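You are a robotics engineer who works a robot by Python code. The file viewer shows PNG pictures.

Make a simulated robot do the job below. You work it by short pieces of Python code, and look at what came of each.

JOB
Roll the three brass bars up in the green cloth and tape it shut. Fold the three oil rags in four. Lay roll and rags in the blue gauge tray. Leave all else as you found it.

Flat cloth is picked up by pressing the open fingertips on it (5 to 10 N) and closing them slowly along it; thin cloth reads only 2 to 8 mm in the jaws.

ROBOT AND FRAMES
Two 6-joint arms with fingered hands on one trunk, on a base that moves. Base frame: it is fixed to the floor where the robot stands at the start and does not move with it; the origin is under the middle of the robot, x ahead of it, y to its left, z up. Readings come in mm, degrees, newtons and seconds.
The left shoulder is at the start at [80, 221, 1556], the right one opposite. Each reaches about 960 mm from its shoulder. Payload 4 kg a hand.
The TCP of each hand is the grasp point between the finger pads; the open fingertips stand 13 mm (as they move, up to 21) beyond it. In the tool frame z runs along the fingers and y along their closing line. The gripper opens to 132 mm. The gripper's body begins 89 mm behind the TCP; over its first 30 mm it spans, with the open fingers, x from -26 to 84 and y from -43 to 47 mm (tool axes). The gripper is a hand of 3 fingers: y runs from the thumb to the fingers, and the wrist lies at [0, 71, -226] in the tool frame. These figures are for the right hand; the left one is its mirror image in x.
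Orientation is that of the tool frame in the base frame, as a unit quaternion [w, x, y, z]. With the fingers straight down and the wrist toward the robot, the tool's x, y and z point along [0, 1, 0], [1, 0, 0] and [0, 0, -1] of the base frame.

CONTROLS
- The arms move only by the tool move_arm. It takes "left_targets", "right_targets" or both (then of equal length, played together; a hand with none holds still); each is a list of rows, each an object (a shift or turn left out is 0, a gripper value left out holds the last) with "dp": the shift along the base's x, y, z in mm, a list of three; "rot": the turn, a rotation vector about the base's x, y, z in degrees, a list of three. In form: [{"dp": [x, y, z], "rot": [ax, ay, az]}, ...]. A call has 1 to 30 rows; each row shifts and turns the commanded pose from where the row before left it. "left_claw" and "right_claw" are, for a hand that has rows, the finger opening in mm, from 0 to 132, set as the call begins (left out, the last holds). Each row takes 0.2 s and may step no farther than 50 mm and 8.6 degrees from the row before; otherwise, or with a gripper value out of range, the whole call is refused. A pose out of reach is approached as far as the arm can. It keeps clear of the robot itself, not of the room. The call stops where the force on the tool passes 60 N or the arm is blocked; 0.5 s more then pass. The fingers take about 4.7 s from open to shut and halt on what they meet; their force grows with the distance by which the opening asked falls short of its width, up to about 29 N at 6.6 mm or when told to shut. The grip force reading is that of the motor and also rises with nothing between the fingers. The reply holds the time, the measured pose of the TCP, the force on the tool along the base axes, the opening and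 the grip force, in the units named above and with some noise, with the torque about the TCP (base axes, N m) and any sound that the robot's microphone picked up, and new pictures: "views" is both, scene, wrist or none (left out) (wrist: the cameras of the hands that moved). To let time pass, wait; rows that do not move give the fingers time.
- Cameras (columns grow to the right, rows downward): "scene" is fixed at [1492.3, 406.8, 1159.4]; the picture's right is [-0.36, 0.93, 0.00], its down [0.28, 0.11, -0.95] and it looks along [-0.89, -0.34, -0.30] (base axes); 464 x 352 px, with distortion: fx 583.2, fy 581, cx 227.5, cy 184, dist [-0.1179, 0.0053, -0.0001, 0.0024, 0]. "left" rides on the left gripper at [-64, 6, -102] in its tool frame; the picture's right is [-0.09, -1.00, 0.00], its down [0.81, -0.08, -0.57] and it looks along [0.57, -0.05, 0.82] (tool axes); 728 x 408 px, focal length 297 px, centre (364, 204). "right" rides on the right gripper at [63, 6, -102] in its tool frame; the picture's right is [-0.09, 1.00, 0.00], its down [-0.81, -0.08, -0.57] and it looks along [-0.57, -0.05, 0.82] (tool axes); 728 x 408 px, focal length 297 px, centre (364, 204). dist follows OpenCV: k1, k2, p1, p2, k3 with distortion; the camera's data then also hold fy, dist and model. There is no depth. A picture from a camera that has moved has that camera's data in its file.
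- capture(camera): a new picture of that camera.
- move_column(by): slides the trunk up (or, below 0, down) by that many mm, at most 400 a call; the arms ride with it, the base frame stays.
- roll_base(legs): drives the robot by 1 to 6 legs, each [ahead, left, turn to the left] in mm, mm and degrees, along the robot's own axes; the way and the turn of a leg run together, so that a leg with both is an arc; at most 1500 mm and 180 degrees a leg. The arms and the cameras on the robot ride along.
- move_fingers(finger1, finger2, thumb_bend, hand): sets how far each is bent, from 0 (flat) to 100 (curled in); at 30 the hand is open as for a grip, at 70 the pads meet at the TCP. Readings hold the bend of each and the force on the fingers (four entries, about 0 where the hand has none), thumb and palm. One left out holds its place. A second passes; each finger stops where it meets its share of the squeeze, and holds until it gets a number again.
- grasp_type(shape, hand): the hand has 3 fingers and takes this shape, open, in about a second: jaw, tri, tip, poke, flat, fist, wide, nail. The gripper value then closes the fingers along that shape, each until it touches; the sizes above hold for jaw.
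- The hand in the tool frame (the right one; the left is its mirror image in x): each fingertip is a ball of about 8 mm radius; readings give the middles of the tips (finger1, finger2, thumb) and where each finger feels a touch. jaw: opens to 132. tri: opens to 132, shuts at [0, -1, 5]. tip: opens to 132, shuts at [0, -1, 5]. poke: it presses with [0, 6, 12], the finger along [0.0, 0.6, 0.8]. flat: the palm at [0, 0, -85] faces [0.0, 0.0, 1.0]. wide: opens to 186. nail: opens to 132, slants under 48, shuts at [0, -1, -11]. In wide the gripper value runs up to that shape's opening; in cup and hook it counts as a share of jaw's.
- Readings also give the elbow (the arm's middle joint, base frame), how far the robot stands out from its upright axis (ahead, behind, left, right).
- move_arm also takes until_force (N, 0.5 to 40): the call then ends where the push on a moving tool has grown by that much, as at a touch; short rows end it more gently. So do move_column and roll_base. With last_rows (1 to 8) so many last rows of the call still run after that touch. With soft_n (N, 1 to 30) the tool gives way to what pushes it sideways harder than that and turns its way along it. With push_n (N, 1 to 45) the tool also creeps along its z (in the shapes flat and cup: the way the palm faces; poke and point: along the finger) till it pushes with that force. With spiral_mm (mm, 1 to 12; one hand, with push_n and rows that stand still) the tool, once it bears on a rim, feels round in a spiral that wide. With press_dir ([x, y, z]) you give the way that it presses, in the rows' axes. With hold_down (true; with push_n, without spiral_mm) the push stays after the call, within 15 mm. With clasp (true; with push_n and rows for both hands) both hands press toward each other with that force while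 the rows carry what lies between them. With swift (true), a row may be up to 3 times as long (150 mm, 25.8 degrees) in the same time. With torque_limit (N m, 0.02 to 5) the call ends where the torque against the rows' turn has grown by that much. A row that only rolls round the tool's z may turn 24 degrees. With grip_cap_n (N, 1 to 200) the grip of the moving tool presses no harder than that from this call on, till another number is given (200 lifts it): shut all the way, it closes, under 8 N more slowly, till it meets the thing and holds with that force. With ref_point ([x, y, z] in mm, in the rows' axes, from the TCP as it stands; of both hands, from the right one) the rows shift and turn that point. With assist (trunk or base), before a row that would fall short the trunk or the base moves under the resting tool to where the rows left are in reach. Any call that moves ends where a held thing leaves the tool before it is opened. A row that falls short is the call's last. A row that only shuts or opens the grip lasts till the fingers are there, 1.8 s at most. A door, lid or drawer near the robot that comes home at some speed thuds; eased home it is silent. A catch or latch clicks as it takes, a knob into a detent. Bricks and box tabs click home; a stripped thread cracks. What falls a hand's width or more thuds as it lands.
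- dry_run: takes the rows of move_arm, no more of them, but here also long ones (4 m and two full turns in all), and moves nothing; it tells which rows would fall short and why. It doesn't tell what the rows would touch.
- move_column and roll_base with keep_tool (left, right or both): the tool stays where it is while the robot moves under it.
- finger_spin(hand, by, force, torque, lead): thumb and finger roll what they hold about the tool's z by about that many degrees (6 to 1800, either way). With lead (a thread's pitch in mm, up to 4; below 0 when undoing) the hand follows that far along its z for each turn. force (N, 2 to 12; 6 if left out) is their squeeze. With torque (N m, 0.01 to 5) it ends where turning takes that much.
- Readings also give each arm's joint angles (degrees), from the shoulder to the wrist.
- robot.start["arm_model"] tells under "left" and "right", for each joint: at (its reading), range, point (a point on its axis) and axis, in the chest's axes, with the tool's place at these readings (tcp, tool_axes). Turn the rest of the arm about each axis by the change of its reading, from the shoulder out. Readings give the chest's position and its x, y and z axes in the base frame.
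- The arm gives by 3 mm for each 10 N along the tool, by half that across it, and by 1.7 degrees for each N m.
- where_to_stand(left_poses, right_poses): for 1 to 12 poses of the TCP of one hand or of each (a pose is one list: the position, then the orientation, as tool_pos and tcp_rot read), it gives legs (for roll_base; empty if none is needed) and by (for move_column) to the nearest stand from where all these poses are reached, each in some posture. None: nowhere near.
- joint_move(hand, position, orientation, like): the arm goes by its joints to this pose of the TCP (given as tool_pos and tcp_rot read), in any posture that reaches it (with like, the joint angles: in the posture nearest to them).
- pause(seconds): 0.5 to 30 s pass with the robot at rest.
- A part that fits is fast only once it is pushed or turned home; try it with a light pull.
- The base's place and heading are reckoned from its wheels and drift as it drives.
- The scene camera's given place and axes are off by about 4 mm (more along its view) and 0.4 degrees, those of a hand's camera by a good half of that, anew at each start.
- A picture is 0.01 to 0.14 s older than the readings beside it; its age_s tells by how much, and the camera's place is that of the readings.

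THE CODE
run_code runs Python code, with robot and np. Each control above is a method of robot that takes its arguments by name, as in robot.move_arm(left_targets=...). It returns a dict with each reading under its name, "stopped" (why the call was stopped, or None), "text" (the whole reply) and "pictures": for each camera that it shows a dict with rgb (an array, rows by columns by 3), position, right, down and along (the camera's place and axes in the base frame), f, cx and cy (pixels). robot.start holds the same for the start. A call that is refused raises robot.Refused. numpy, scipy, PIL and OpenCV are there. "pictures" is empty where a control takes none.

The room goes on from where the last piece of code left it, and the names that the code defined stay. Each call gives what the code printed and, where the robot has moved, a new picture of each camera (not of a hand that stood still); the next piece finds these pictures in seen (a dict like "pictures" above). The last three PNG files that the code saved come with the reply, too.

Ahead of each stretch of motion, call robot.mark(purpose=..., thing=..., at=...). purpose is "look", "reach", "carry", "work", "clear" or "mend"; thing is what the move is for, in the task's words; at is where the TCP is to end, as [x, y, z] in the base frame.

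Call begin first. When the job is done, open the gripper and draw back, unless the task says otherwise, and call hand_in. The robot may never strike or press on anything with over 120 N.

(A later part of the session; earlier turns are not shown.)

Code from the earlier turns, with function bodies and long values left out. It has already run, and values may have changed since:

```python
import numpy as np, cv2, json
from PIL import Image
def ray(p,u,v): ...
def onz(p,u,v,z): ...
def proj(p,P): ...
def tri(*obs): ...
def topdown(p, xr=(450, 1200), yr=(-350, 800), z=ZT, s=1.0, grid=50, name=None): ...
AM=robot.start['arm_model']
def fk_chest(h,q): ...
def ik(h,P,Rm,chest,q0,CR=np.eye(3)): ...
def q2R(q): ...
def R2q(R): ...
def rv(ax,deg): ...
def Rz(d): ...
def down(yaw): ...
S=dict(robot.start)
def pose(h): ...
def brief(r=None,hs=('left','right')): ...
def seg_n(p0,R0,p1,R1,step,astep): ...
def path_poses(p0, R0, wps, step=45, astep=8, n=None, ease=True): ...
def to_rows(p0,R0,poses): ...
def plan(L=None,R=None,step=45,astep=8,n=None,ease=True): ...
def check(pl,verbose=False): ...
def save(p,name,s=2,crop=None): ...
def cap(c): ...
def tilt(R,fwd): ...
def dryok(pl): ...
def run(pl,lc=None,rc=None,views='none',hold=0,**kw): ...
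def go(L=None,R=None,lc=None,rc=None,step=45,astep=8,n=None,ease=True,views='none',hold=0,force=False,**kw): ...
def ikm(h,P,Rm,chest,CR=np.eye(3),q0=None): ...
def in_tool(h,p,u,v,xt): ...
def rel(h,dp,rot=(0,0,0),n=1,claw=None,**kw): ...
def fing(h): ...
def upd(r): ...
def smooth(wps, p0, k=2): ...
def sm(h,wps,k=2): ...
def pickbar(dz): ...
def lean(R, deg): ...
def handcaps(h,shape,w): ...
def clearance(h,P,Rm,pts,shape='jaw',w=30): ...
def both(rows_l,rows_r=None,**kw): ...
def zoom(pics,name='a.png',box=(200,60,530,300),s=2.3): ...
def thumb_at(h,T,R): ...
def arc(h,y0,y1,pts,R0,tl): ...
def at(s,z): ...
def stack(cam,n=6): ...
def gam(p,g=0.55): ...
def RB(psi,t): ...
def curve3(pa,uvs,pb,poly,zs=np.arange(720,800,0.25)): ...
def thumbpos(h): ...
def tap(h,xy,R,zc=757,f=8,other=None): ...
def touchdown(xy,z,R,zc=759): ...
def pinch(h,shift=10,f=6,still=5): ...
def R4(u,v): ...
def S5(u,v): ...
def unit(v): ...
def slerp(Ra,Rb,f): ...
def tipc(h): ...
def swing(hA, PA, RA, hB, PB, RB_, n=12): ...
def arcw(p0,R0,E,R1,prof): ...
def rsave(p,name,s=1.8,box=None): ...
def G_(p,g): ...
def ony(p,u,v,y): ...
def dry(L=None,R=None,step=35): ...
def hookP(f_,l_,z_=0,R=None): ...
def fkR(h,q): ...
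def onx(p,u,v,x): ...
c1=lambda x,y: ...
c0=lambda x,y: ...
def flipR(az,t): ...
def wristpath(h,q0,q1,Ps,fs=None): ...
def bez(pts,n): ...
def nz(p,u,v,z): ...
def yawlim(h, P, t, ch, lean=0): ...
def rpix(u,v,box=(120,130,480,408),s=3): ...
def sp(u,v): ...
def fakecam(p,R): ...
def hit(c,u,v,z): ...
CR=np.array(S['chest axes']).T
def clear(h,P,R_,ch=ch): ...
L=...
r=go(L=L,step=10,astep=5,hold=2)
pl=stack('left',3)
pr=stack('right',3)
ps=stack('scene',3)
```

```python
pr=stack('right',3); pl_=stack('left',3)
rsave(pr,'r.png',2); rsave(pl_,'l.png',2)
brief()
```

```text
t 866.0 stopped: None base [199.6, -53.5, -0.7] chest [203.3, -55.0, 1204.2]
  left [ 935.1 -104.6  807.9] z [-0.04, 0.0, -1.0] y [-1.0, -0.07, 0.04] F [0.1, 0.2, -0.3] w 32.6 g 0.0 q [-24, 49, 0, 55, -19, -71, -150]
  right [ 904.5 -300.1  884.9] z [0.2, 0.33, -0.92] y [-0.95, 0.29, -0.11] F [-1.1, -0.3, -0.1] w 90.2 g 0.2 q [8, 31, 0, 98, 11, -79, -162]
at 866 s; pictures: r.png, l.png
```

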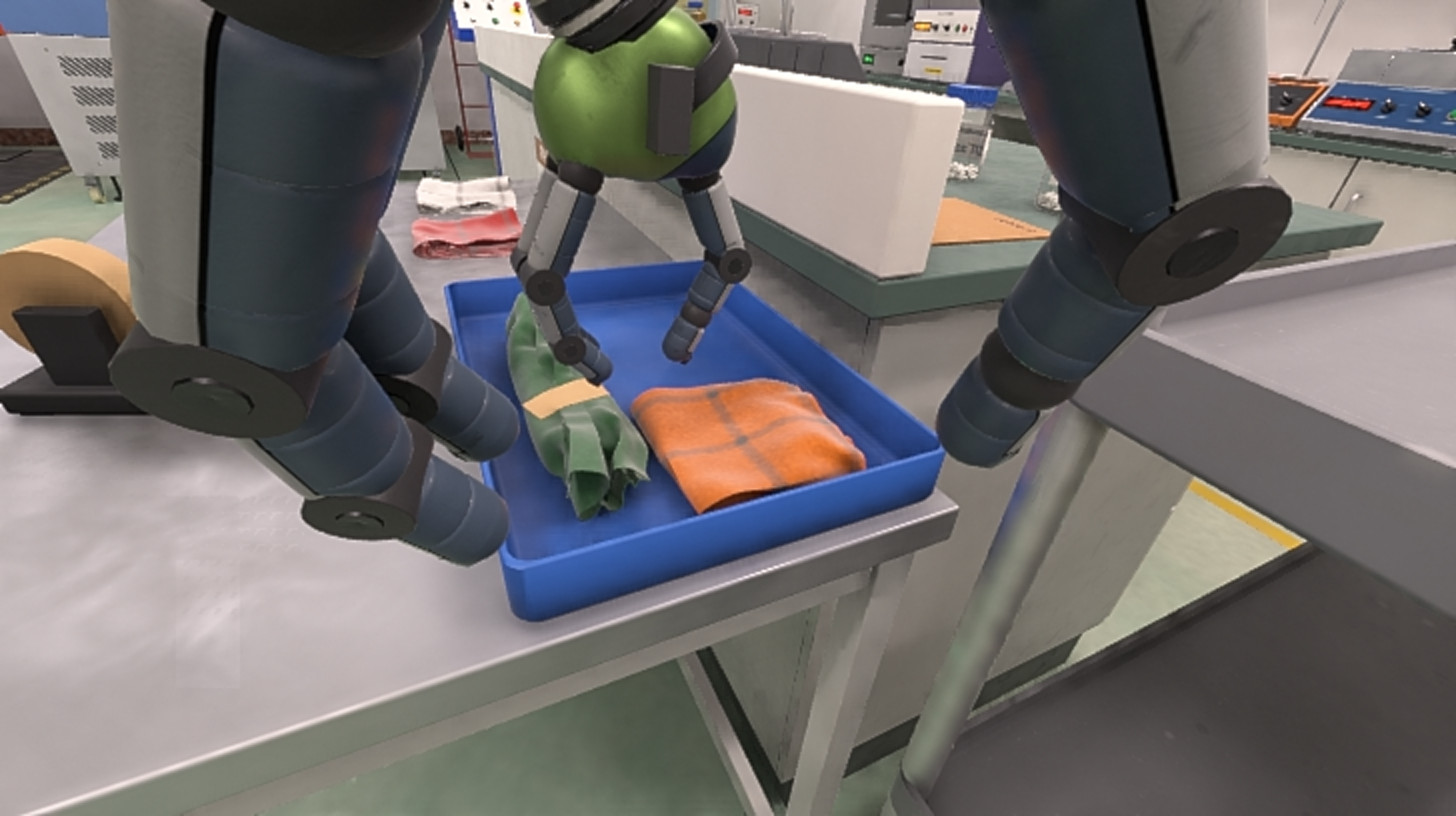

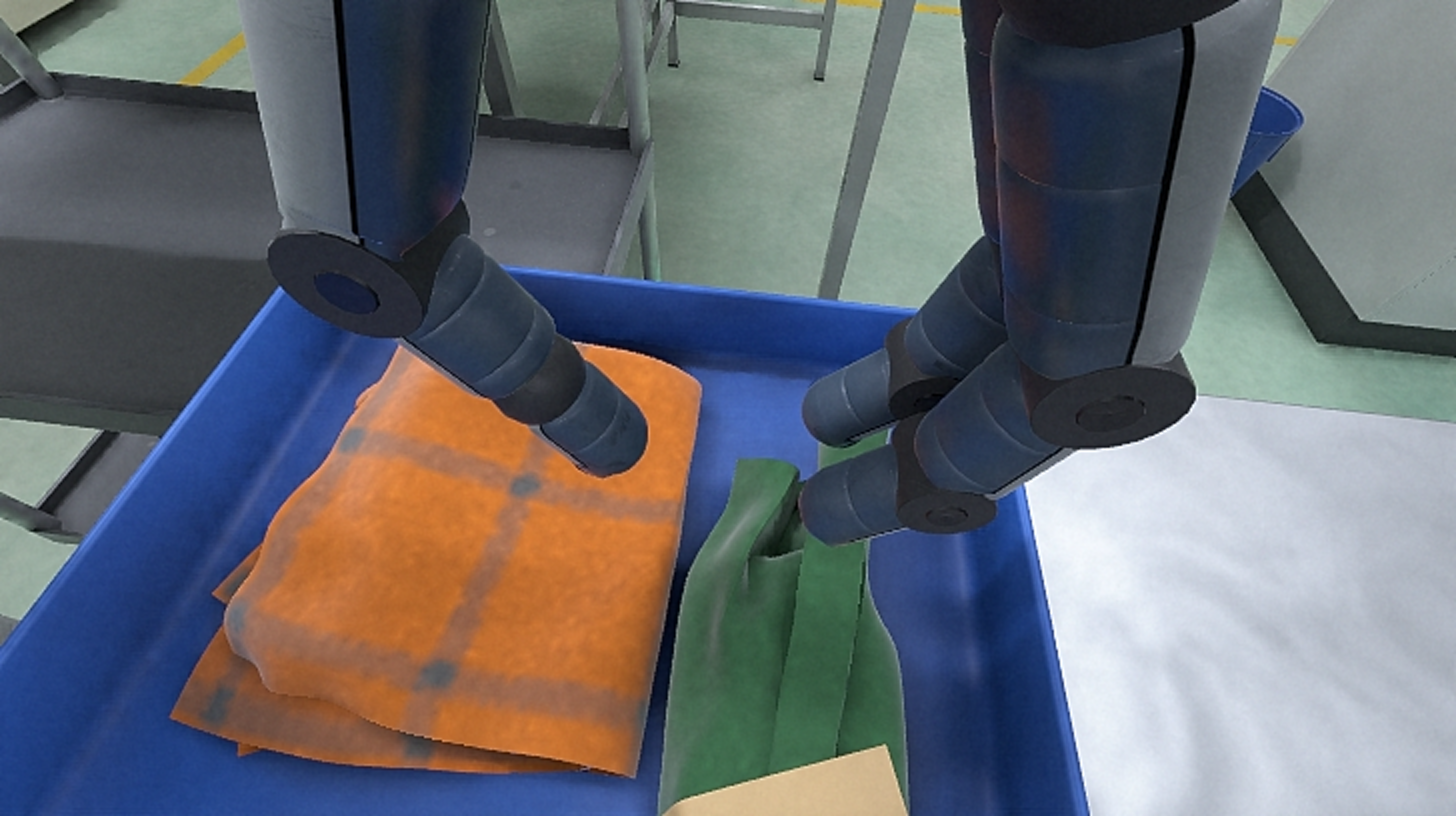

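```python
print(AM['left']['range'])
chest=np.array(S['chest position'],float)
print(CR)
def test(P,Rm,by,bx=200,cz=1204):
    c=np.array([bx+3.5,by,cz]); best=None
    for q7 in (-150,-60,30,120):
        q0=np.array(S['left_joint angles'],float); q0[6]=q7
        q,e=ik('left',np.array(P,float),Rm,c,q0,np.eye(3))
        if best is None or e<best[1]-0.5: best=(q,e)
    return round(best[1]),best[0].round().astype(int).tolist()
for name,P in (('red',(845,400,735)),('white',(845,582,735))):
    for yaw in (0,-45,-90,-180,-170):
        for by in (-53,50,130,230,330,420):
            e,q=test(P,down(yaw),by)
            if e<3: print(name,yaw,by,q)
```

```text
[[-107.0, 107.0], [-66.0, 124.0], [0.0, 0.0], [2.0, 147.0], [-164.0, 164.0], [-112.0, 112.0], [-172.0, 172.0]]
[[ 1.  0.  0.]
 [-0.  1. -0.]
 [-0.  0.  1.]]
red 0 -53 [20, 66, 0, 8, -14, -112, -21]
red 0 420 [-21, 66, 0, 9, 14, -112, 22]
red -45 -53 [16, 47, 0, 47, -37, -111, -70]
red -90 -53 [16, 35, 0, 68, -38, -90, -111]
red -90 50 [6, 32, 0, 74, -40, -98, -104]
red -90 130 [-2, 31, 0, 74, -41, -103, -99]
red -90 230 [-12, 33, 0, 71, -42, -109, -90]
red -90 330 [-21, 39, 0, 61, -40, -112, -80]
red -90 420 [-29, 48, 0, 45, -37, -110, -69]
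red -180 -53 [25, 28, 0, 80, 17, -71, 155]
red -180 50 [15, 23, 0, 88, 10, -72, 166]
red -180 330 [-17, 23, 0, 87, -11, -72, -163]
red -180 420 [-26, 29, 0, 79, -17, -71, -154]
red -170 -53 [24, 27, 0, 81, 9, -69, 166]
red -170 230 [-7, 21, 0, 91, -11, -74, -163]
red -170 330 [-18, 24, 0, 86, -18, -74, -153]
red -170 420 [-27, 30, 0, 77, -24, -74, -143]
white 0 130 [20, 66, 0, 8, -14, -112, -21]
white -45 50 [23, 56, 0, 29, -37, -100, -70]
white -45 130 [16, 47, 0, 47, -37, -111, -70]
white -90 -53 [31, 53, 0, 35, -36, -69, -114]
white -90 50 [23, 40, 0, 59, -37, -83, -114]
white -90 130 [16, 35, 0, 68, -38, -90, -110]
white -90 230 [6, 32, 0, 74, -40, -98, -105]
white -90 330 [-4, 31, 0, 74, -41, -104, -97]
white -90 420 [-13, 34, 0, 70, -41, -109, -89]
white -180 -53 [40, 48, 0, 45, 27, -63, 134]
white -180 50 [32, 34, 0, 69, 21, -70, 146]
white -180 130 [25, 28, 0, 80, 17, -71, 155]
white -180 230 [15, 23, 0, 88, 10, -72, 165]
white -170 -53 [39, 46, 0, 49, 21, -60, 146]
white -170 50 [31, 33, 0, 71, 14, -67, 158]
white -170 130 [24, 27, 0, 81, 9, -69, 166]
white -170 330 [2, 20, 0, 92, -6, -73, -172]
white -170 420 [-8, 21, 0, 91, -12, -74, -162]
at 866 s; pictures: none, as the robot has not moved
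```

```python
for k in S:
    if 'elbow' in k or 'stands' in k or 'out' in k: print(k,S[k])
c=np.array(S['chest position'],float)
for h in ('left','right'):
    _,_,pts=fk_chest(h,np.array(S[h+'_joint angles'])); print(h,[(c+np.array(p)).round().tolist() for p in pts])
print(clear('left',(856,97,800),down(-176),c))
print(dry(L=[(np.array([856,97,805.]),down(-176))]))
```

```text
left_elbow [561.0, 35.0, 988.0]
right_elbow [500.0, -310.0, 902.0]
stands out [800.0, 290.0, 320.0, 360.0]
right hand out of reach, approached as far as the arm can row 3 (row 3: joint 5 at its end (1 is at the shoulder); short by 16.0 mm and 8.0 degrees)
left joints allow a turn about the tool's z of [20.0, -50.0]
right joints allow a turn about the tool's z of [80.0, -10.0]
left [[278.0, 166.0, 1308.0], [278.0, 166.0, 1205.0], [356.0, 130.0, 1132.0], [560.0, 38.0, 990.0], [665.0, -10.0, 981.0], [870.0, -104.0, 1041.0], [913.0, -100.0, 986.0]]
right [[278.0, -276.0, 1308.0], [278.0, -276.0, 1205.0], [336.0, -284.0, 1108.0], [502.0, -308.0, 903.0], [610.0, -323.0, 943.0], [789.0, -349.0, 1089.0], [843.0, -344.0, 1045.0]]
(0, [-8, 26, 0, 95, -8, -81, -169], array([475., 137., 883.]), array([ 785.,   92., 1026.]), 119)
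(8, [])
at 866 s; pictures: scene
```

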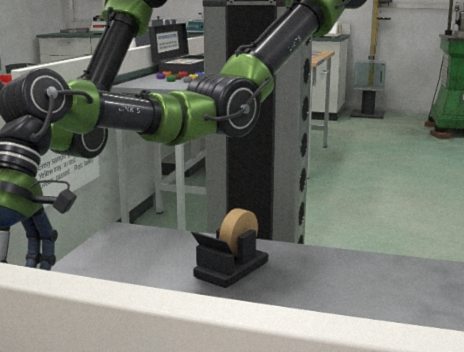

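```python
robot.mark(purpose='reach',thing='red oil rag',at=[856,400,740])
go(L=[(np.array([856,97,808.]),down(-176))],lc=48)
r=upd(robot.roll_base(legs=[[-5,303,0]])); brief(r)
pr=stack('right',3); pl_=stack('left',3)
rsave(pr,'r.png',4,(200,40,480,260)); rsave(pl_,'l.png',2)
topdown(pl_,(740,1000),(280,520),z=728,s=3,grid=20,name='t.png');
```

```text
t 870.6 stopped: None base [199.3, 245.7, -0.4] chest [200.3, 246.0, 1204.2]
  left [853.9 398.3 807.8] z [0.0, 0.0, -1.0] y [-1.0, -0.07, -0.0] F [-0.4, 0.4, -0.2] w 48.1 g 0.1 q [-8, 26, 0, 97, -8, -83, -169]
  right [902.3   2.1 884.7] z [0.21, 0.33, -0.92] y [-0.95, 0.29, -0.11] F [-1.3, -0.2, -0.1] w 90.2 g 0.1 q [8, 31, 0, 98, 11, -79, -162]
at 871 s; pictures: scene, right, left, r.png, l.png, t.png
```

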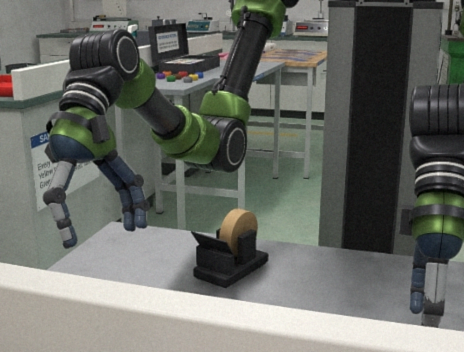

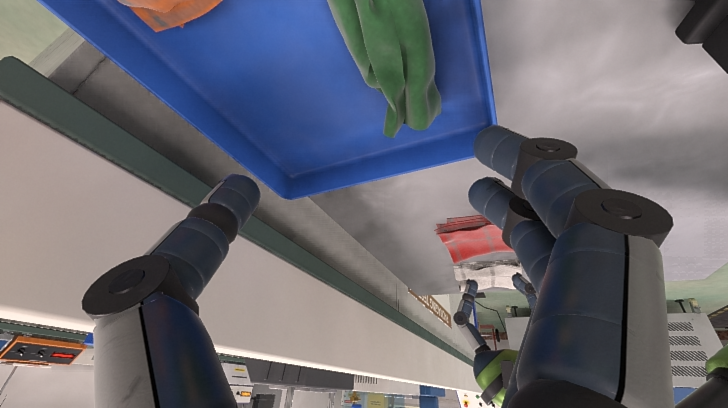

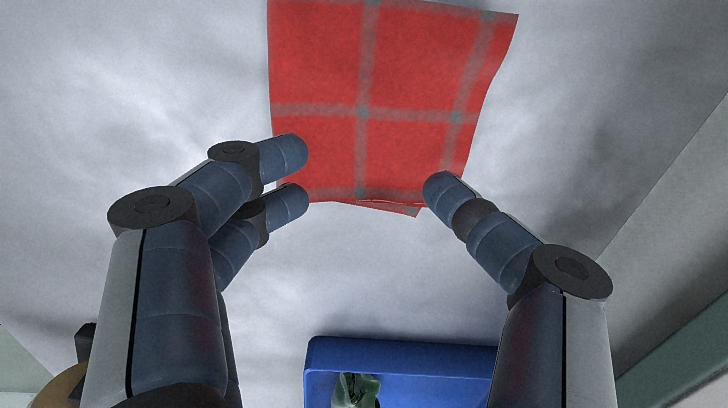

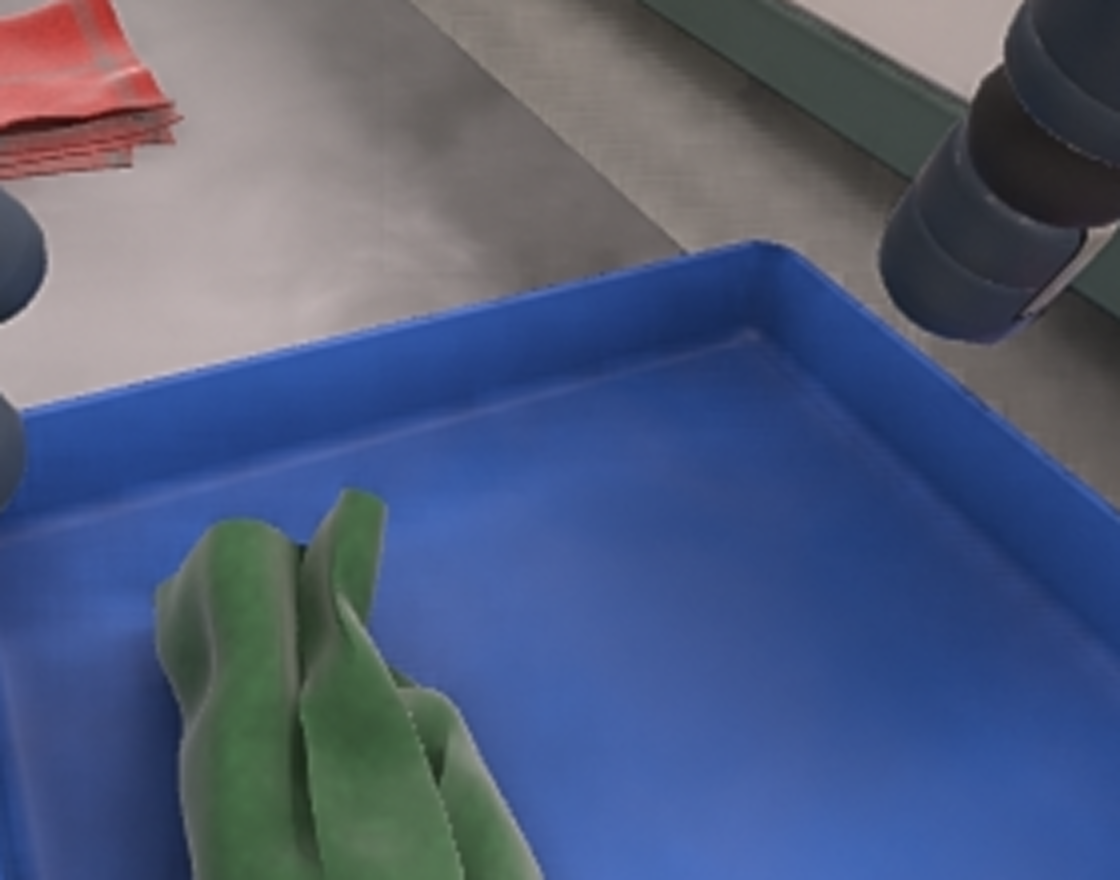

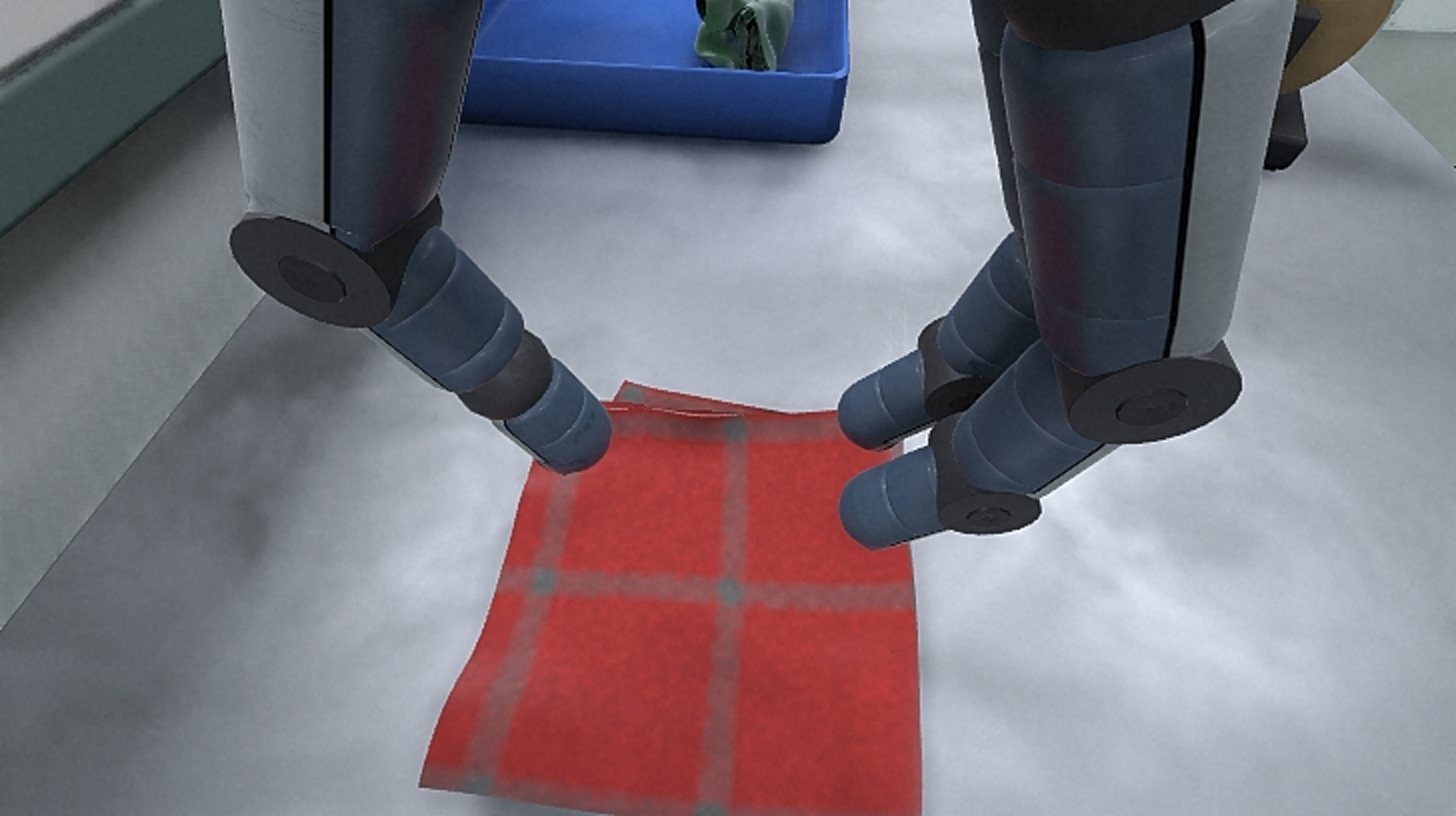

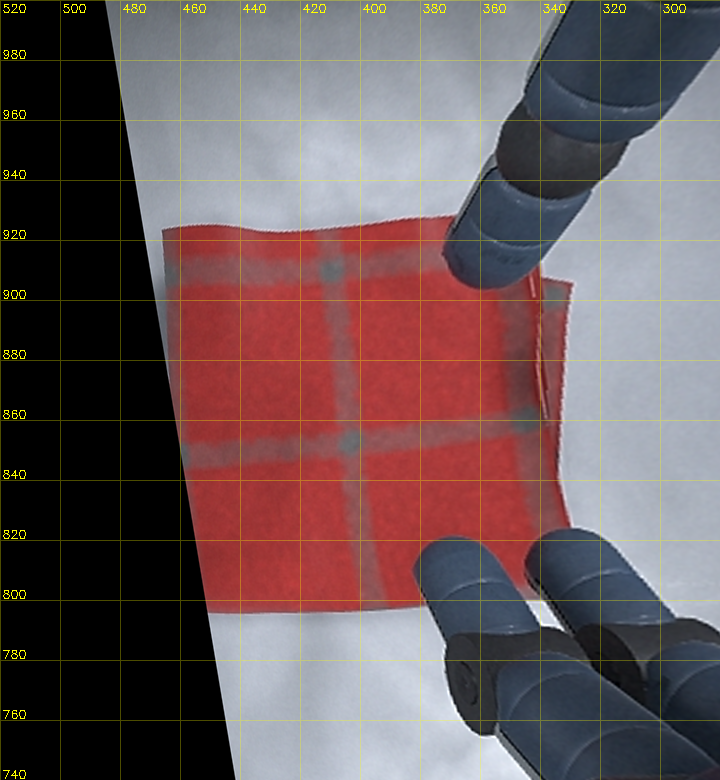

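```python
robot.mark(purpose='reach',thing='red oil rag',at=[855,400,737])
go(L=[(np.array([855,400,743.]),down(-176))],step=25)
pinch('left',shift=0,f=8,still=9)
pr=stack('right',3); pl_=stack('left',3)
rsave(pr,'r.png',6,(400,190,560,310)); rsave(pl_,'l.png',2)
```

```text
pressed [855.  401.7 736.3] [-0.5, 0.7, 11.5]
t 878.5 stopped: None base [196.7, 249.7, -0.2] chest [199.4, 248.2, 1204.2]
  left [856.  401.5 736.9] z [0.0, -0.0, -1.0] y [-1.0, -0.07, -0.0] F [-1.0, 0.1, 7.9] w 4.1 g 28.7 q [-8, 22, 0, 90, -8, -72, -168]
   tips [[-11.9, 9.0, 5.4], [12.1, 8.1, 4.9], [0.6, -11.2, 4.2]] ff [0.1, 0.1, 0.0, 0.0, 0.0, 0.1] touch None T [-0.02, 0.06, 0.01]
at 879 s; pictures: scene, left, r.png, l.png
```

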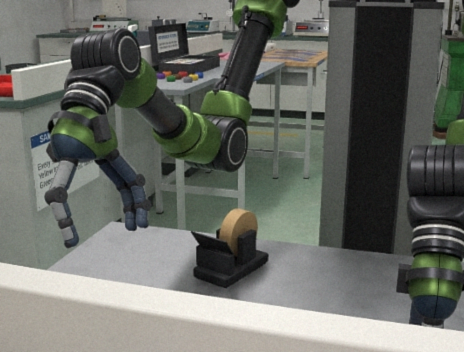

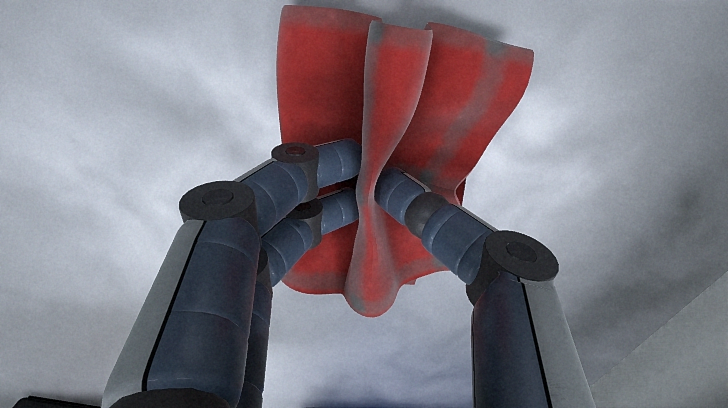

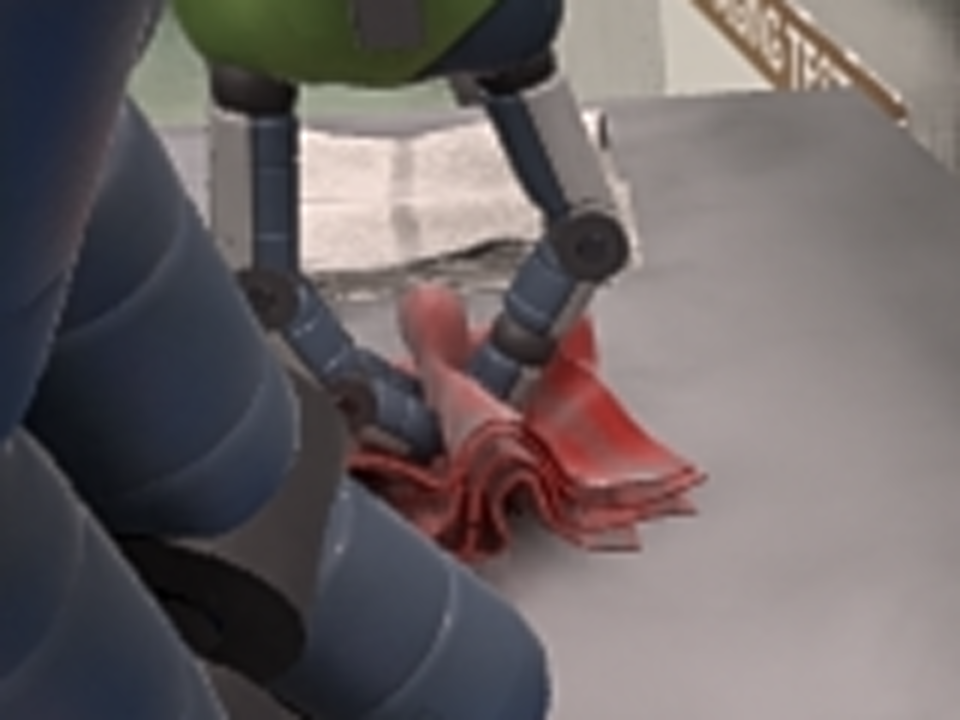

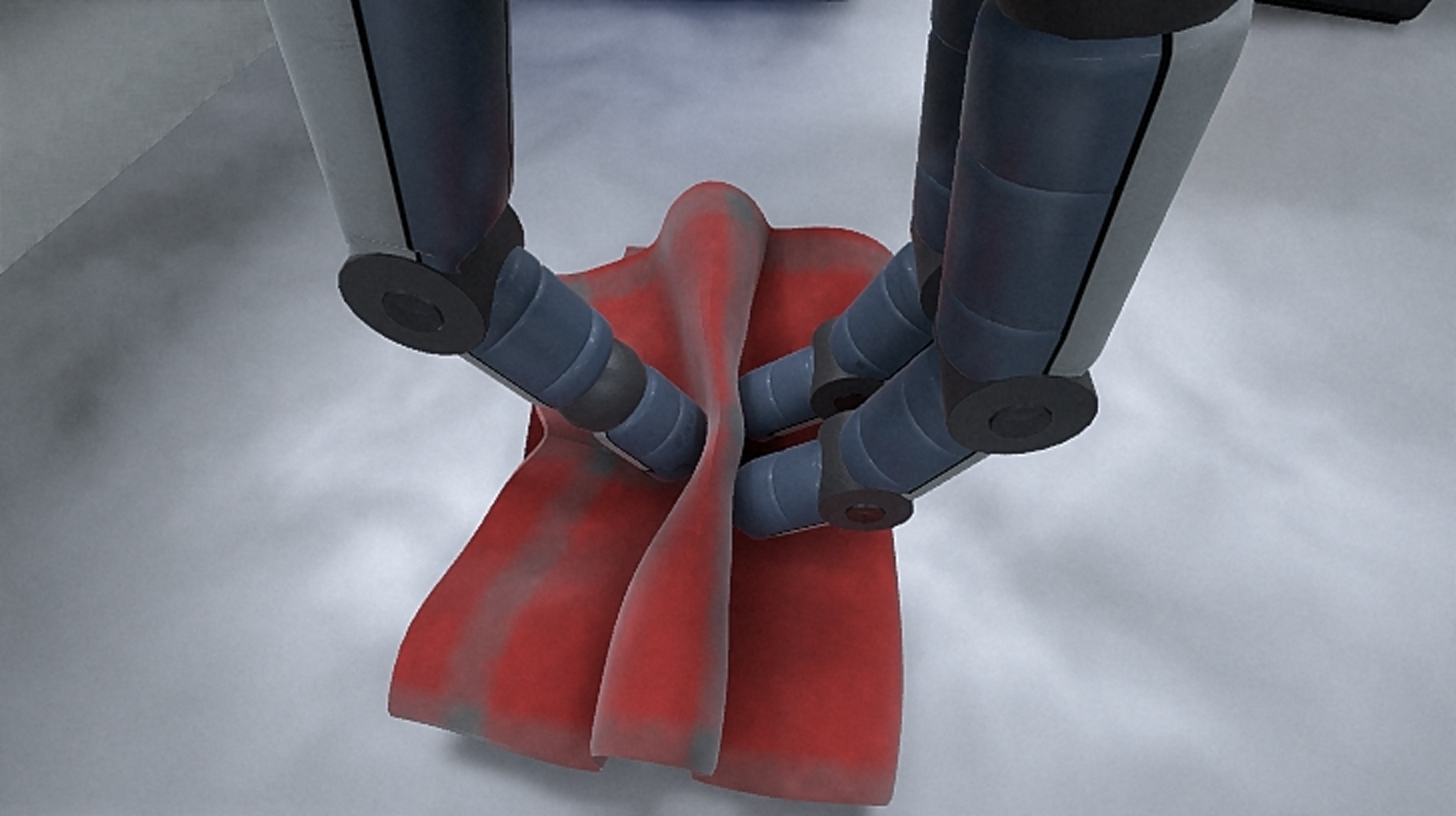

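```python
robot.mark(purpose='carry',thing='red oil rag',at=[995,80,740])
r=rel('left',[0,0,40],n=5); brief(r,['left'])
pr=stack('right',3); pl_=stack('left',3)
rsave(pr,'r.png',6,(400,190,560,310)); rsave(pl_,'l.png',1.5)
```

```text
t 880.1 stopped: None base [196.7, 249.7, -0.2] chest [200.4, 248.4, 1204.2]
  left [854.8 401.7 772.8] z [0.0, -0.0, -1.0] y [-1.0, -0.07, -0.0] F [0.0, 0.6, -0.8] w 4.0 g 29.3 q [-8, 24, 0, 94, -8, -78, -169]
at 880 s; pictures: scene, left, r.png, l.png
```

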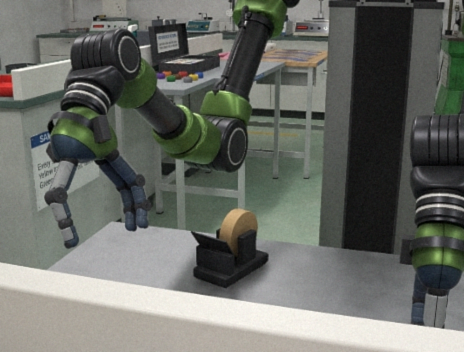

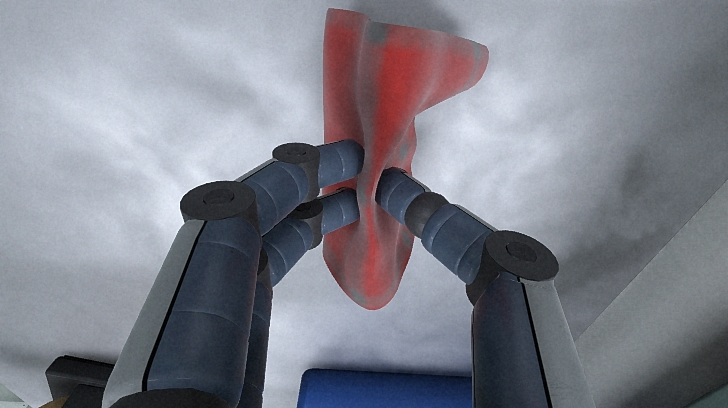

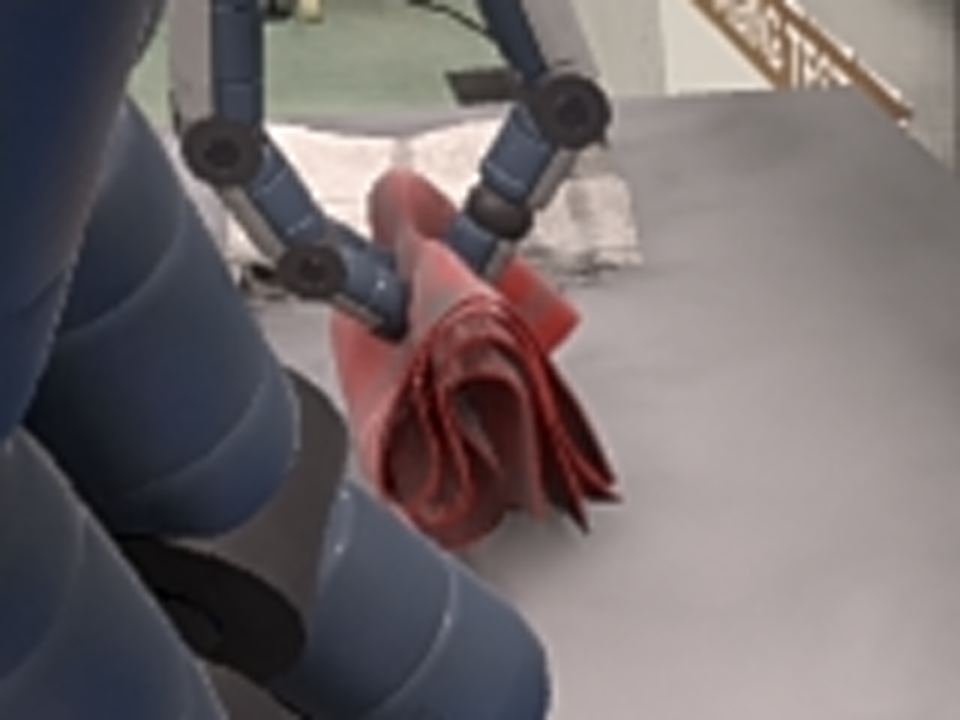

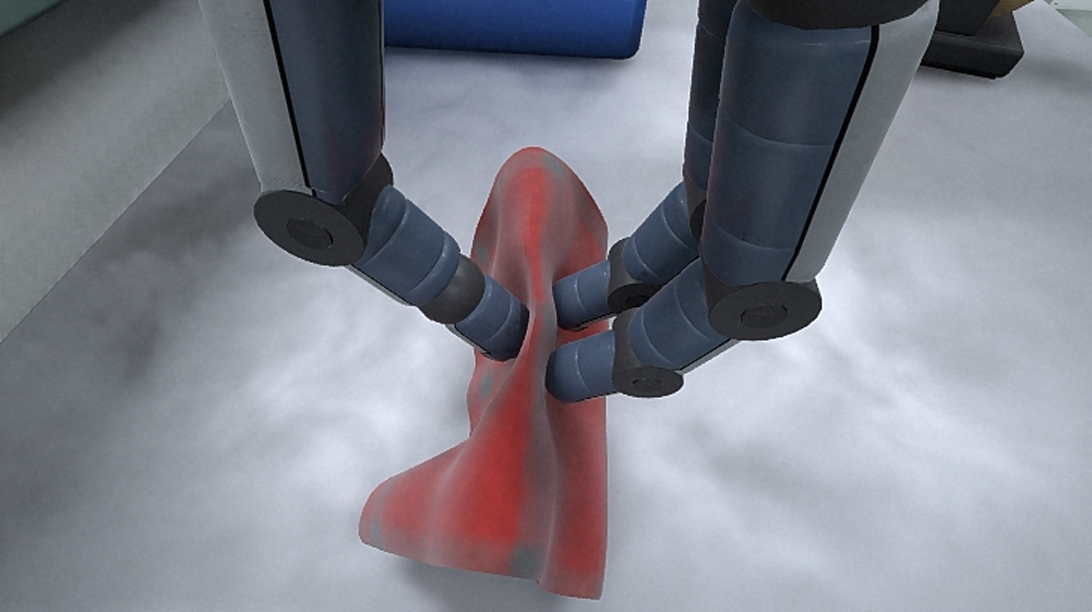

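```python
for by in (-70,-50,-20,20):
    print(by,[test(P,tilt(down(-176),t),by) for P,t in (((1020,80,840),5),((1020,80,790),3),((1000,80,738),0))])
topdown(pr,(900,1150),(-60,200),z=724,s=3,grid=20,name='t.png');
```

```text
-70 [(0, [-7, 51, 0, 55, -8, -62, -168]), (0, [-7, 52, 0, 45, -9, -55, -167]), (0, [-7, 50, 0, 41, -9, -52, -166])]
-50 [(0, [-8, 52, 0, 53, -10, -61, -166]), (0, [-8, 53, 0, 44, -10, -55, -165]), (0, [-8, 51, 0, 39, -10, -52, -164])]
-20 [(0, [-11, 53, 0, 51, -12, -61, -163]), (0, [-11, 54, 0, 41, -12, -54, -162]), (0, [-11, 53, 0, 36, -12, -50, -160])]
20 [(0, [-14, 55, 0, 47, -15, -60, -159]), (0, [-14, 57, 0, 35, -15, -52, -157]), (0, [-14, 57, 0, 28, -16, -48, -155])]
at 880 s; pictures: t.png
```

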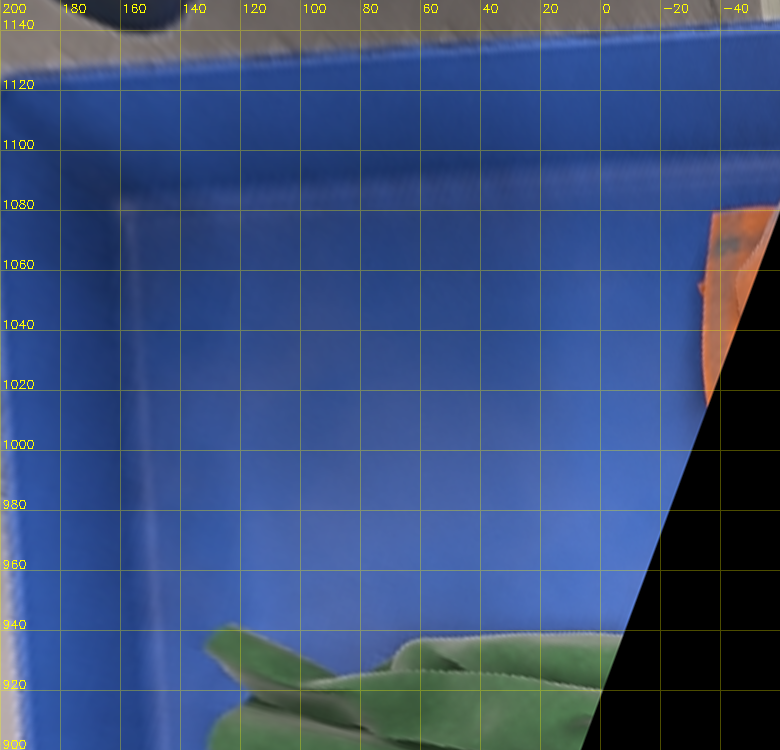

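```python
robot.mark(purpose='carry',thing='red oil rag',at=[1003,78,740])
go(L=[(np.array([900,390,825.]),down(-176)),(np.array([1012,350,838.]),down(-176))],step=25)
r=upd(robot.roll_base(legs=[[1,-270,0]])); brief(r)
pr=stack('right',3); pl_=stack('left',3)
rsave(pr,'r.png',4,(220,100,480,330)); rsave(pl_,'l.png',1.5)
topdown(pl_,(860,1130),(-100,200),z=724,s=3,grid=20,name='t.png');
```

```text
t 885.5 stopped: None base [192.8, -15.7, -1.0] chest [198.2, -18.8, 1204.2]
  left [1010.2   76.7  837.7] z [0.0, -0.0, -1.0] y [-1.0, -0.06, 0.0] F [-0.1, 0.4, -0.4] w 4.0 g 28.9 q [-10, 55, 0, 48, -10, -65, -165]
  right [ 897.6 -268.2  884.7] z [0.21, 0.33, -0.92] y [-0.95, 0.3, -0.11] F [-1.2, -0.1, 0.3] w 90.2 g 0.1 q [8, 31, 0, 98, 11, -79, -162]
at 886 s; pictures: scene, right, left, r.png, l.png, t.png
```

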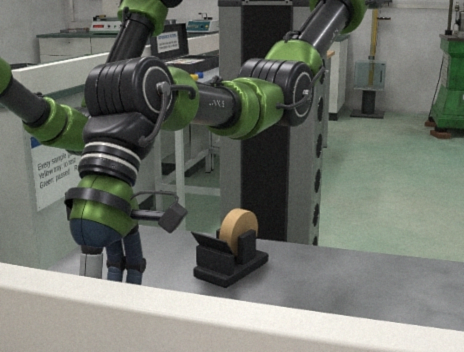

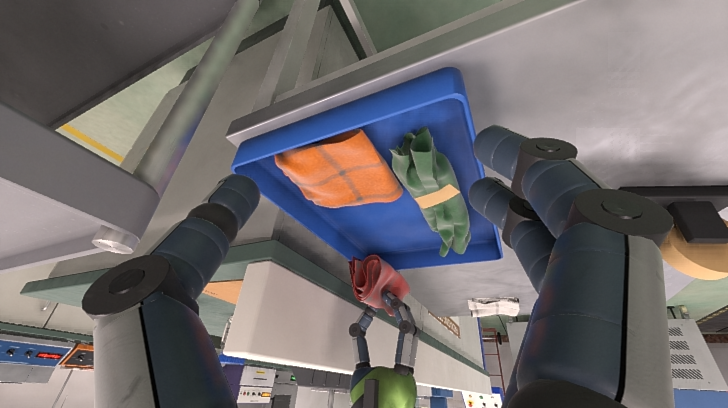

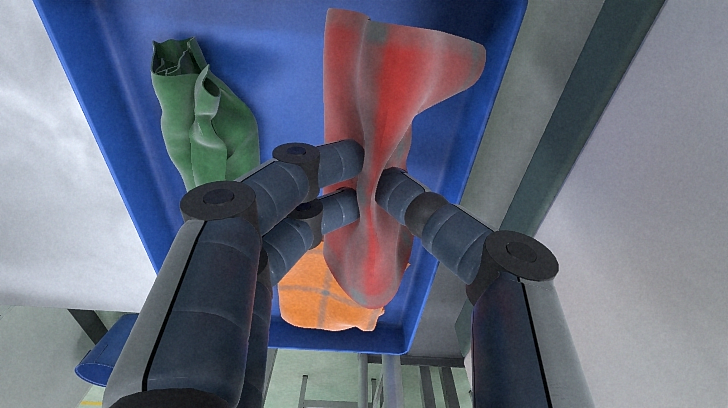

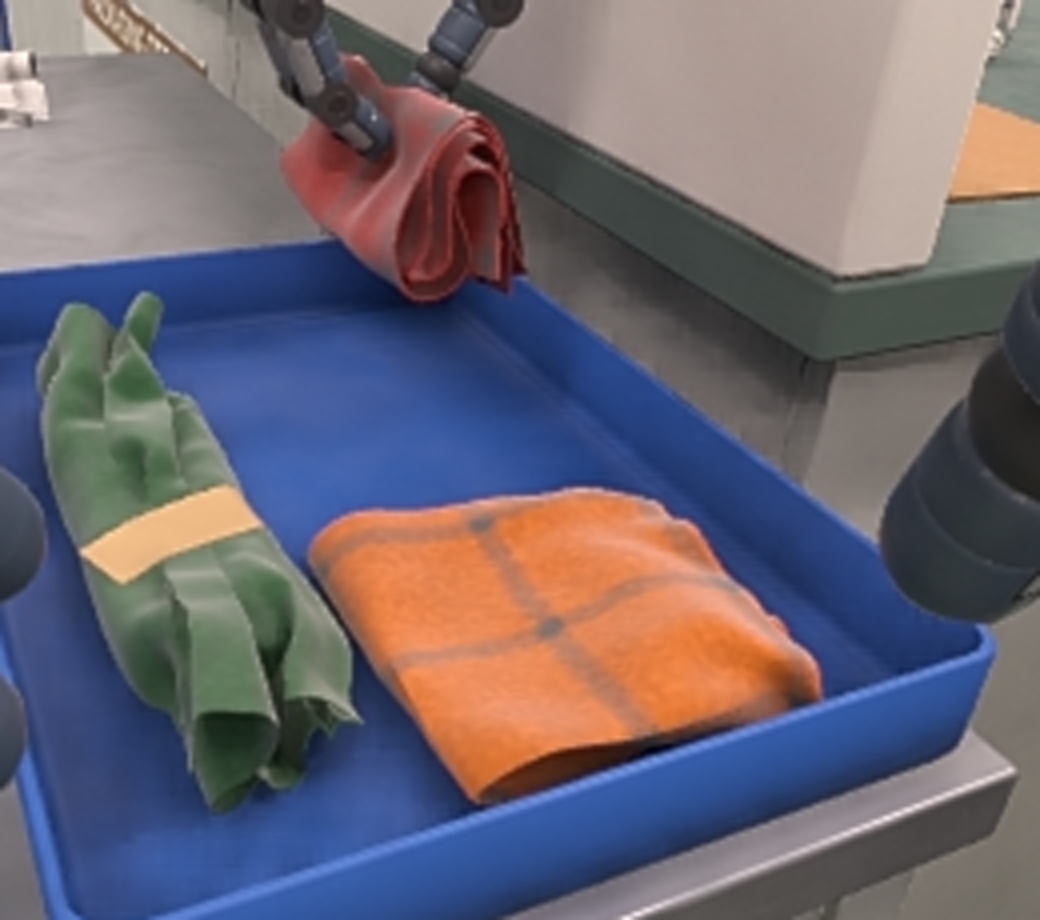

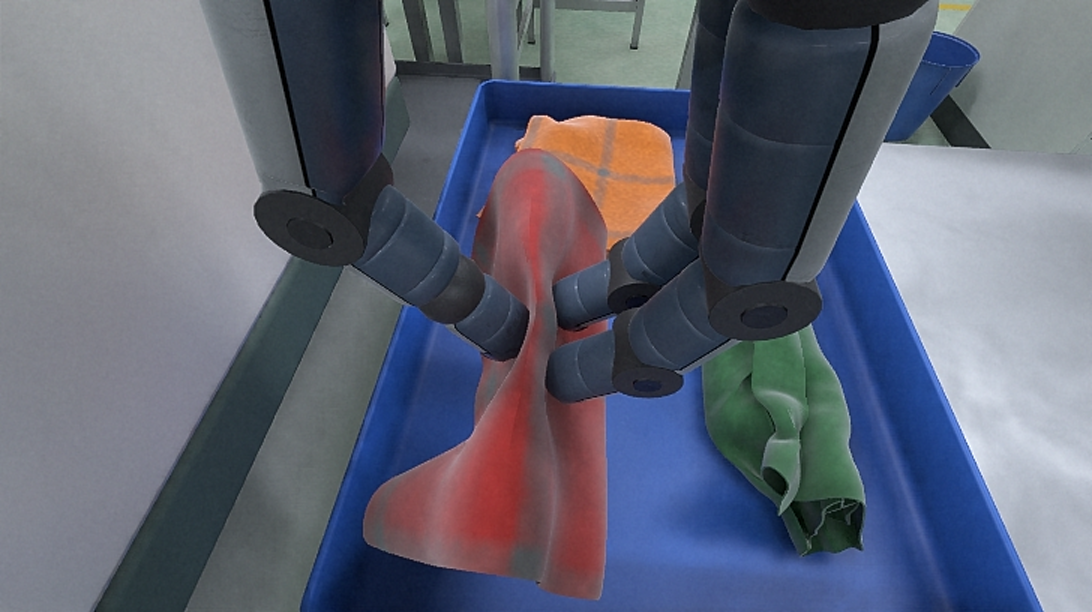

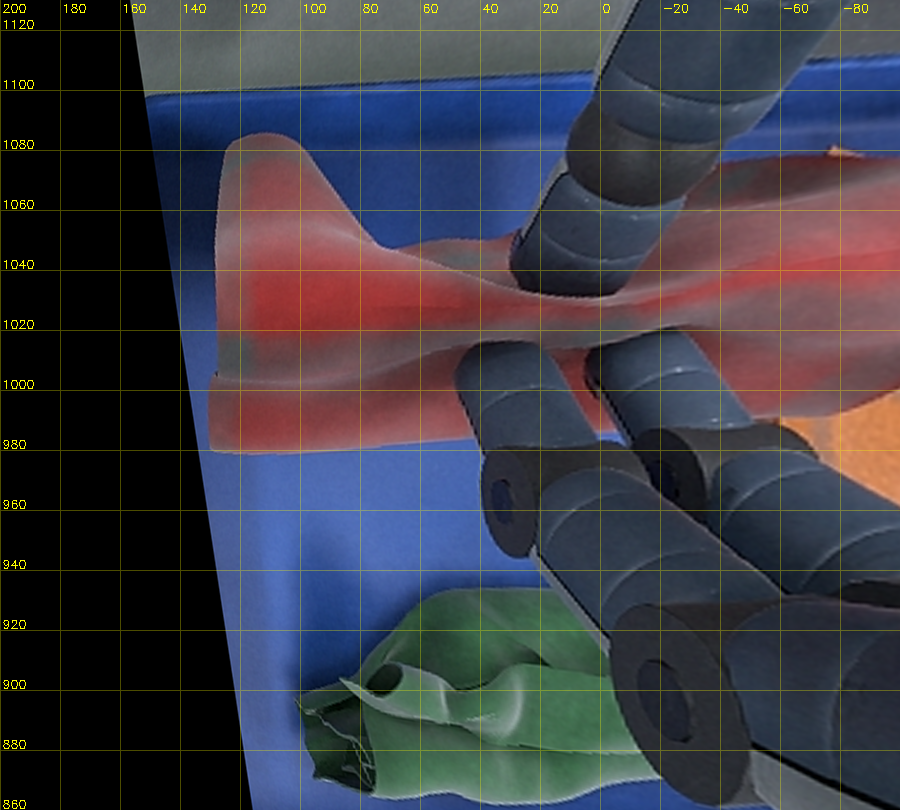

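```python
def side(p,y,xr,zr,s=5,grid=10,name=None):
    xs=np.arange(xr[0],xr[1],1/s); zs=np.arange(zr[1],zr[0],-1/s)
    Zz,X=np.meshgrid(zs,xs,indexing='ij')
    Pw=np.stack([X.ravel(),np.full(X.size,y),Zz.ravel()],1)
    m=proj(p,Pw).reshape(X.shape+(2,)).astype(np.float32)
    im=cv2.remap(np.ascontiguousarray(p['rgb']),m[...,0],m[...,1],cv2.INTER_CUBIC); ov=im.copy()
    for x in range(int(np.ceil(xr[0]/grid)*grid),xr[1]+1,grid):
        c=int((x-xr[0])*s); cv2.line(ov,(c,0),(c,im.shape[0]),(255,255,0),1)
    for z in range(int(np.ceil(zr[0]/grid)*grid),zr[1]+1,grid):
        r=int((zr[1]-z)*s); cv2.line(ov,(0,r),(im.shape[1],r),(255,255,0),1)
    im=cv2.addWeighted(ov,0.15,im,0.85,0)
    for x in range(int(np.ceil(xr[0]/grid)*grid),xr[1]+1,grid*2): cv2.putText(im,str(x),(int((x-xr[0])*s)+2,12),0,0.4,(255,255,0),1)
    for z in range(int(np.ceil(zr[0]/grid)*grid),zr[1]+1,grid): cv2.putText(im,str(z),(2,int((zr[1]-z)*s)-2),0,0.4,(255,255,0),1)
    if name: Image.fromarray(im).save(name)
pr=stack('right',6)
side(pr,8,(940,1090),(760,880),6,name='sd.png')
topdown(pr,(840,1130),(-200,200),z=724,s=2.5,grid=20,name='t.png');
```

```text
at 886 s; pictures: sd.png, t.png
```

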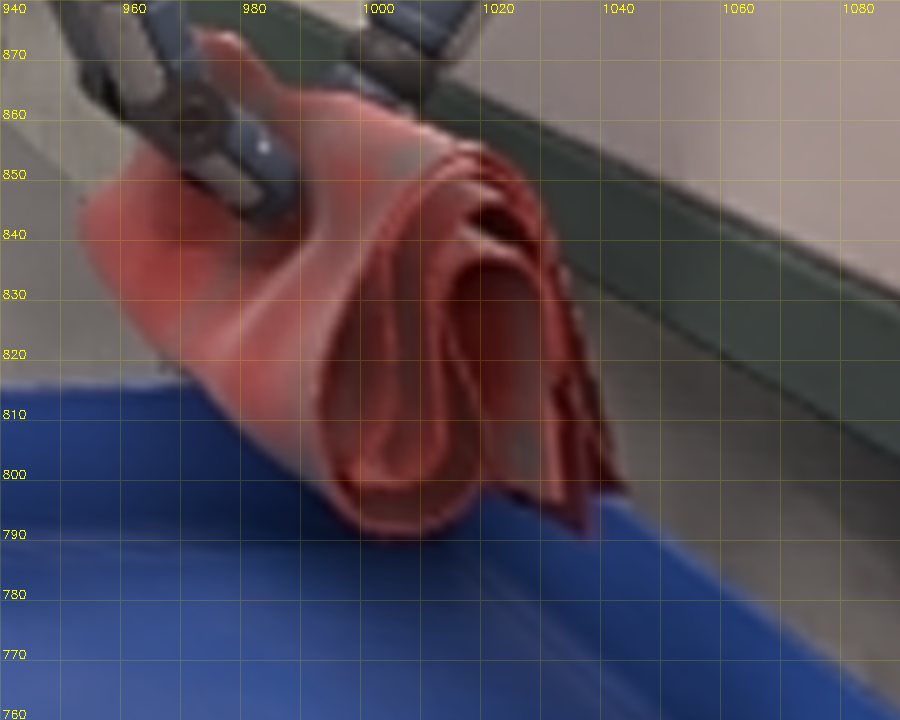

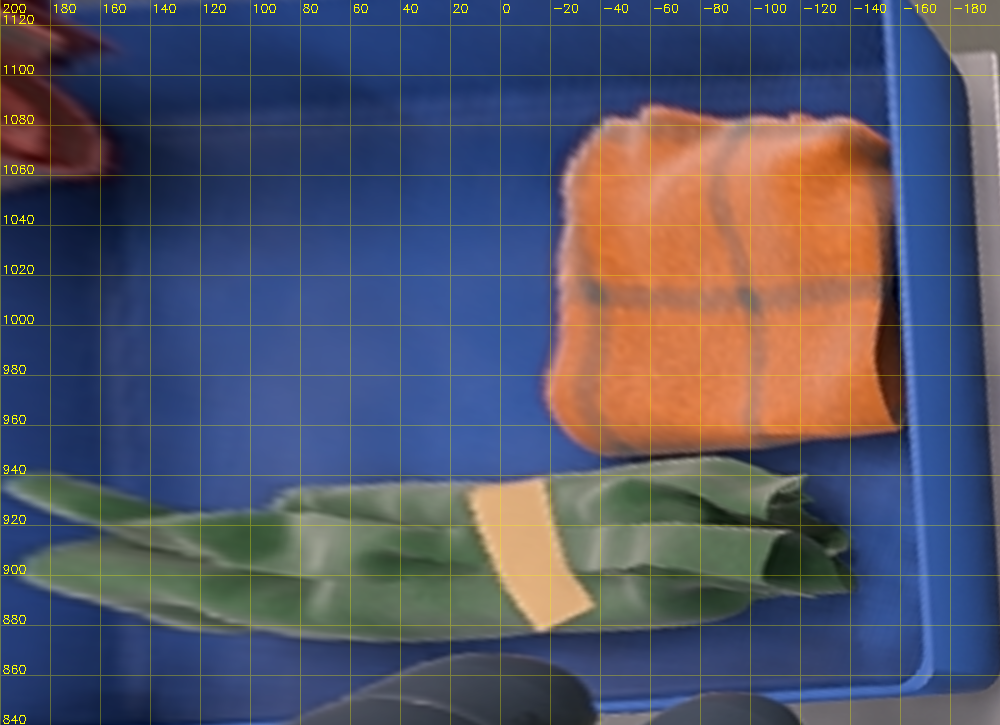

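```python
robot.mark(purpose='carry',thing='red oil rag',at=[1005,80,740])
go(L=[(np.array([980,80,772.]),tilt(down(-176),25))],step=20,astep=6)
def look(y=10,xr=(920,1100),zr=(710,830)):
    global pr,pl_
    pr=stack('right',5); pl_=stack('left',3)
    side(pr,y,xr,zr,5,name='sd.png'); rsave(pl_,'l.png',1.4)
look(); brief(None,['left'])
```

```text
t 887.3 stopped: None base [192.7, -15.7, -1.0] chest [197.6, -18.0, 1204.2]
  left [979.9  81.1 772.5] z [0.42, 0.0, -0.91] y [-0.9, -0.07, -0.42] F [0.5, 1.2, -0.5] w 4.0 g 28.6 q [-12, 29, 0, 76, -21, -43, -156]
at 887 s; pictures: scene, left, sd.png, l.png
```

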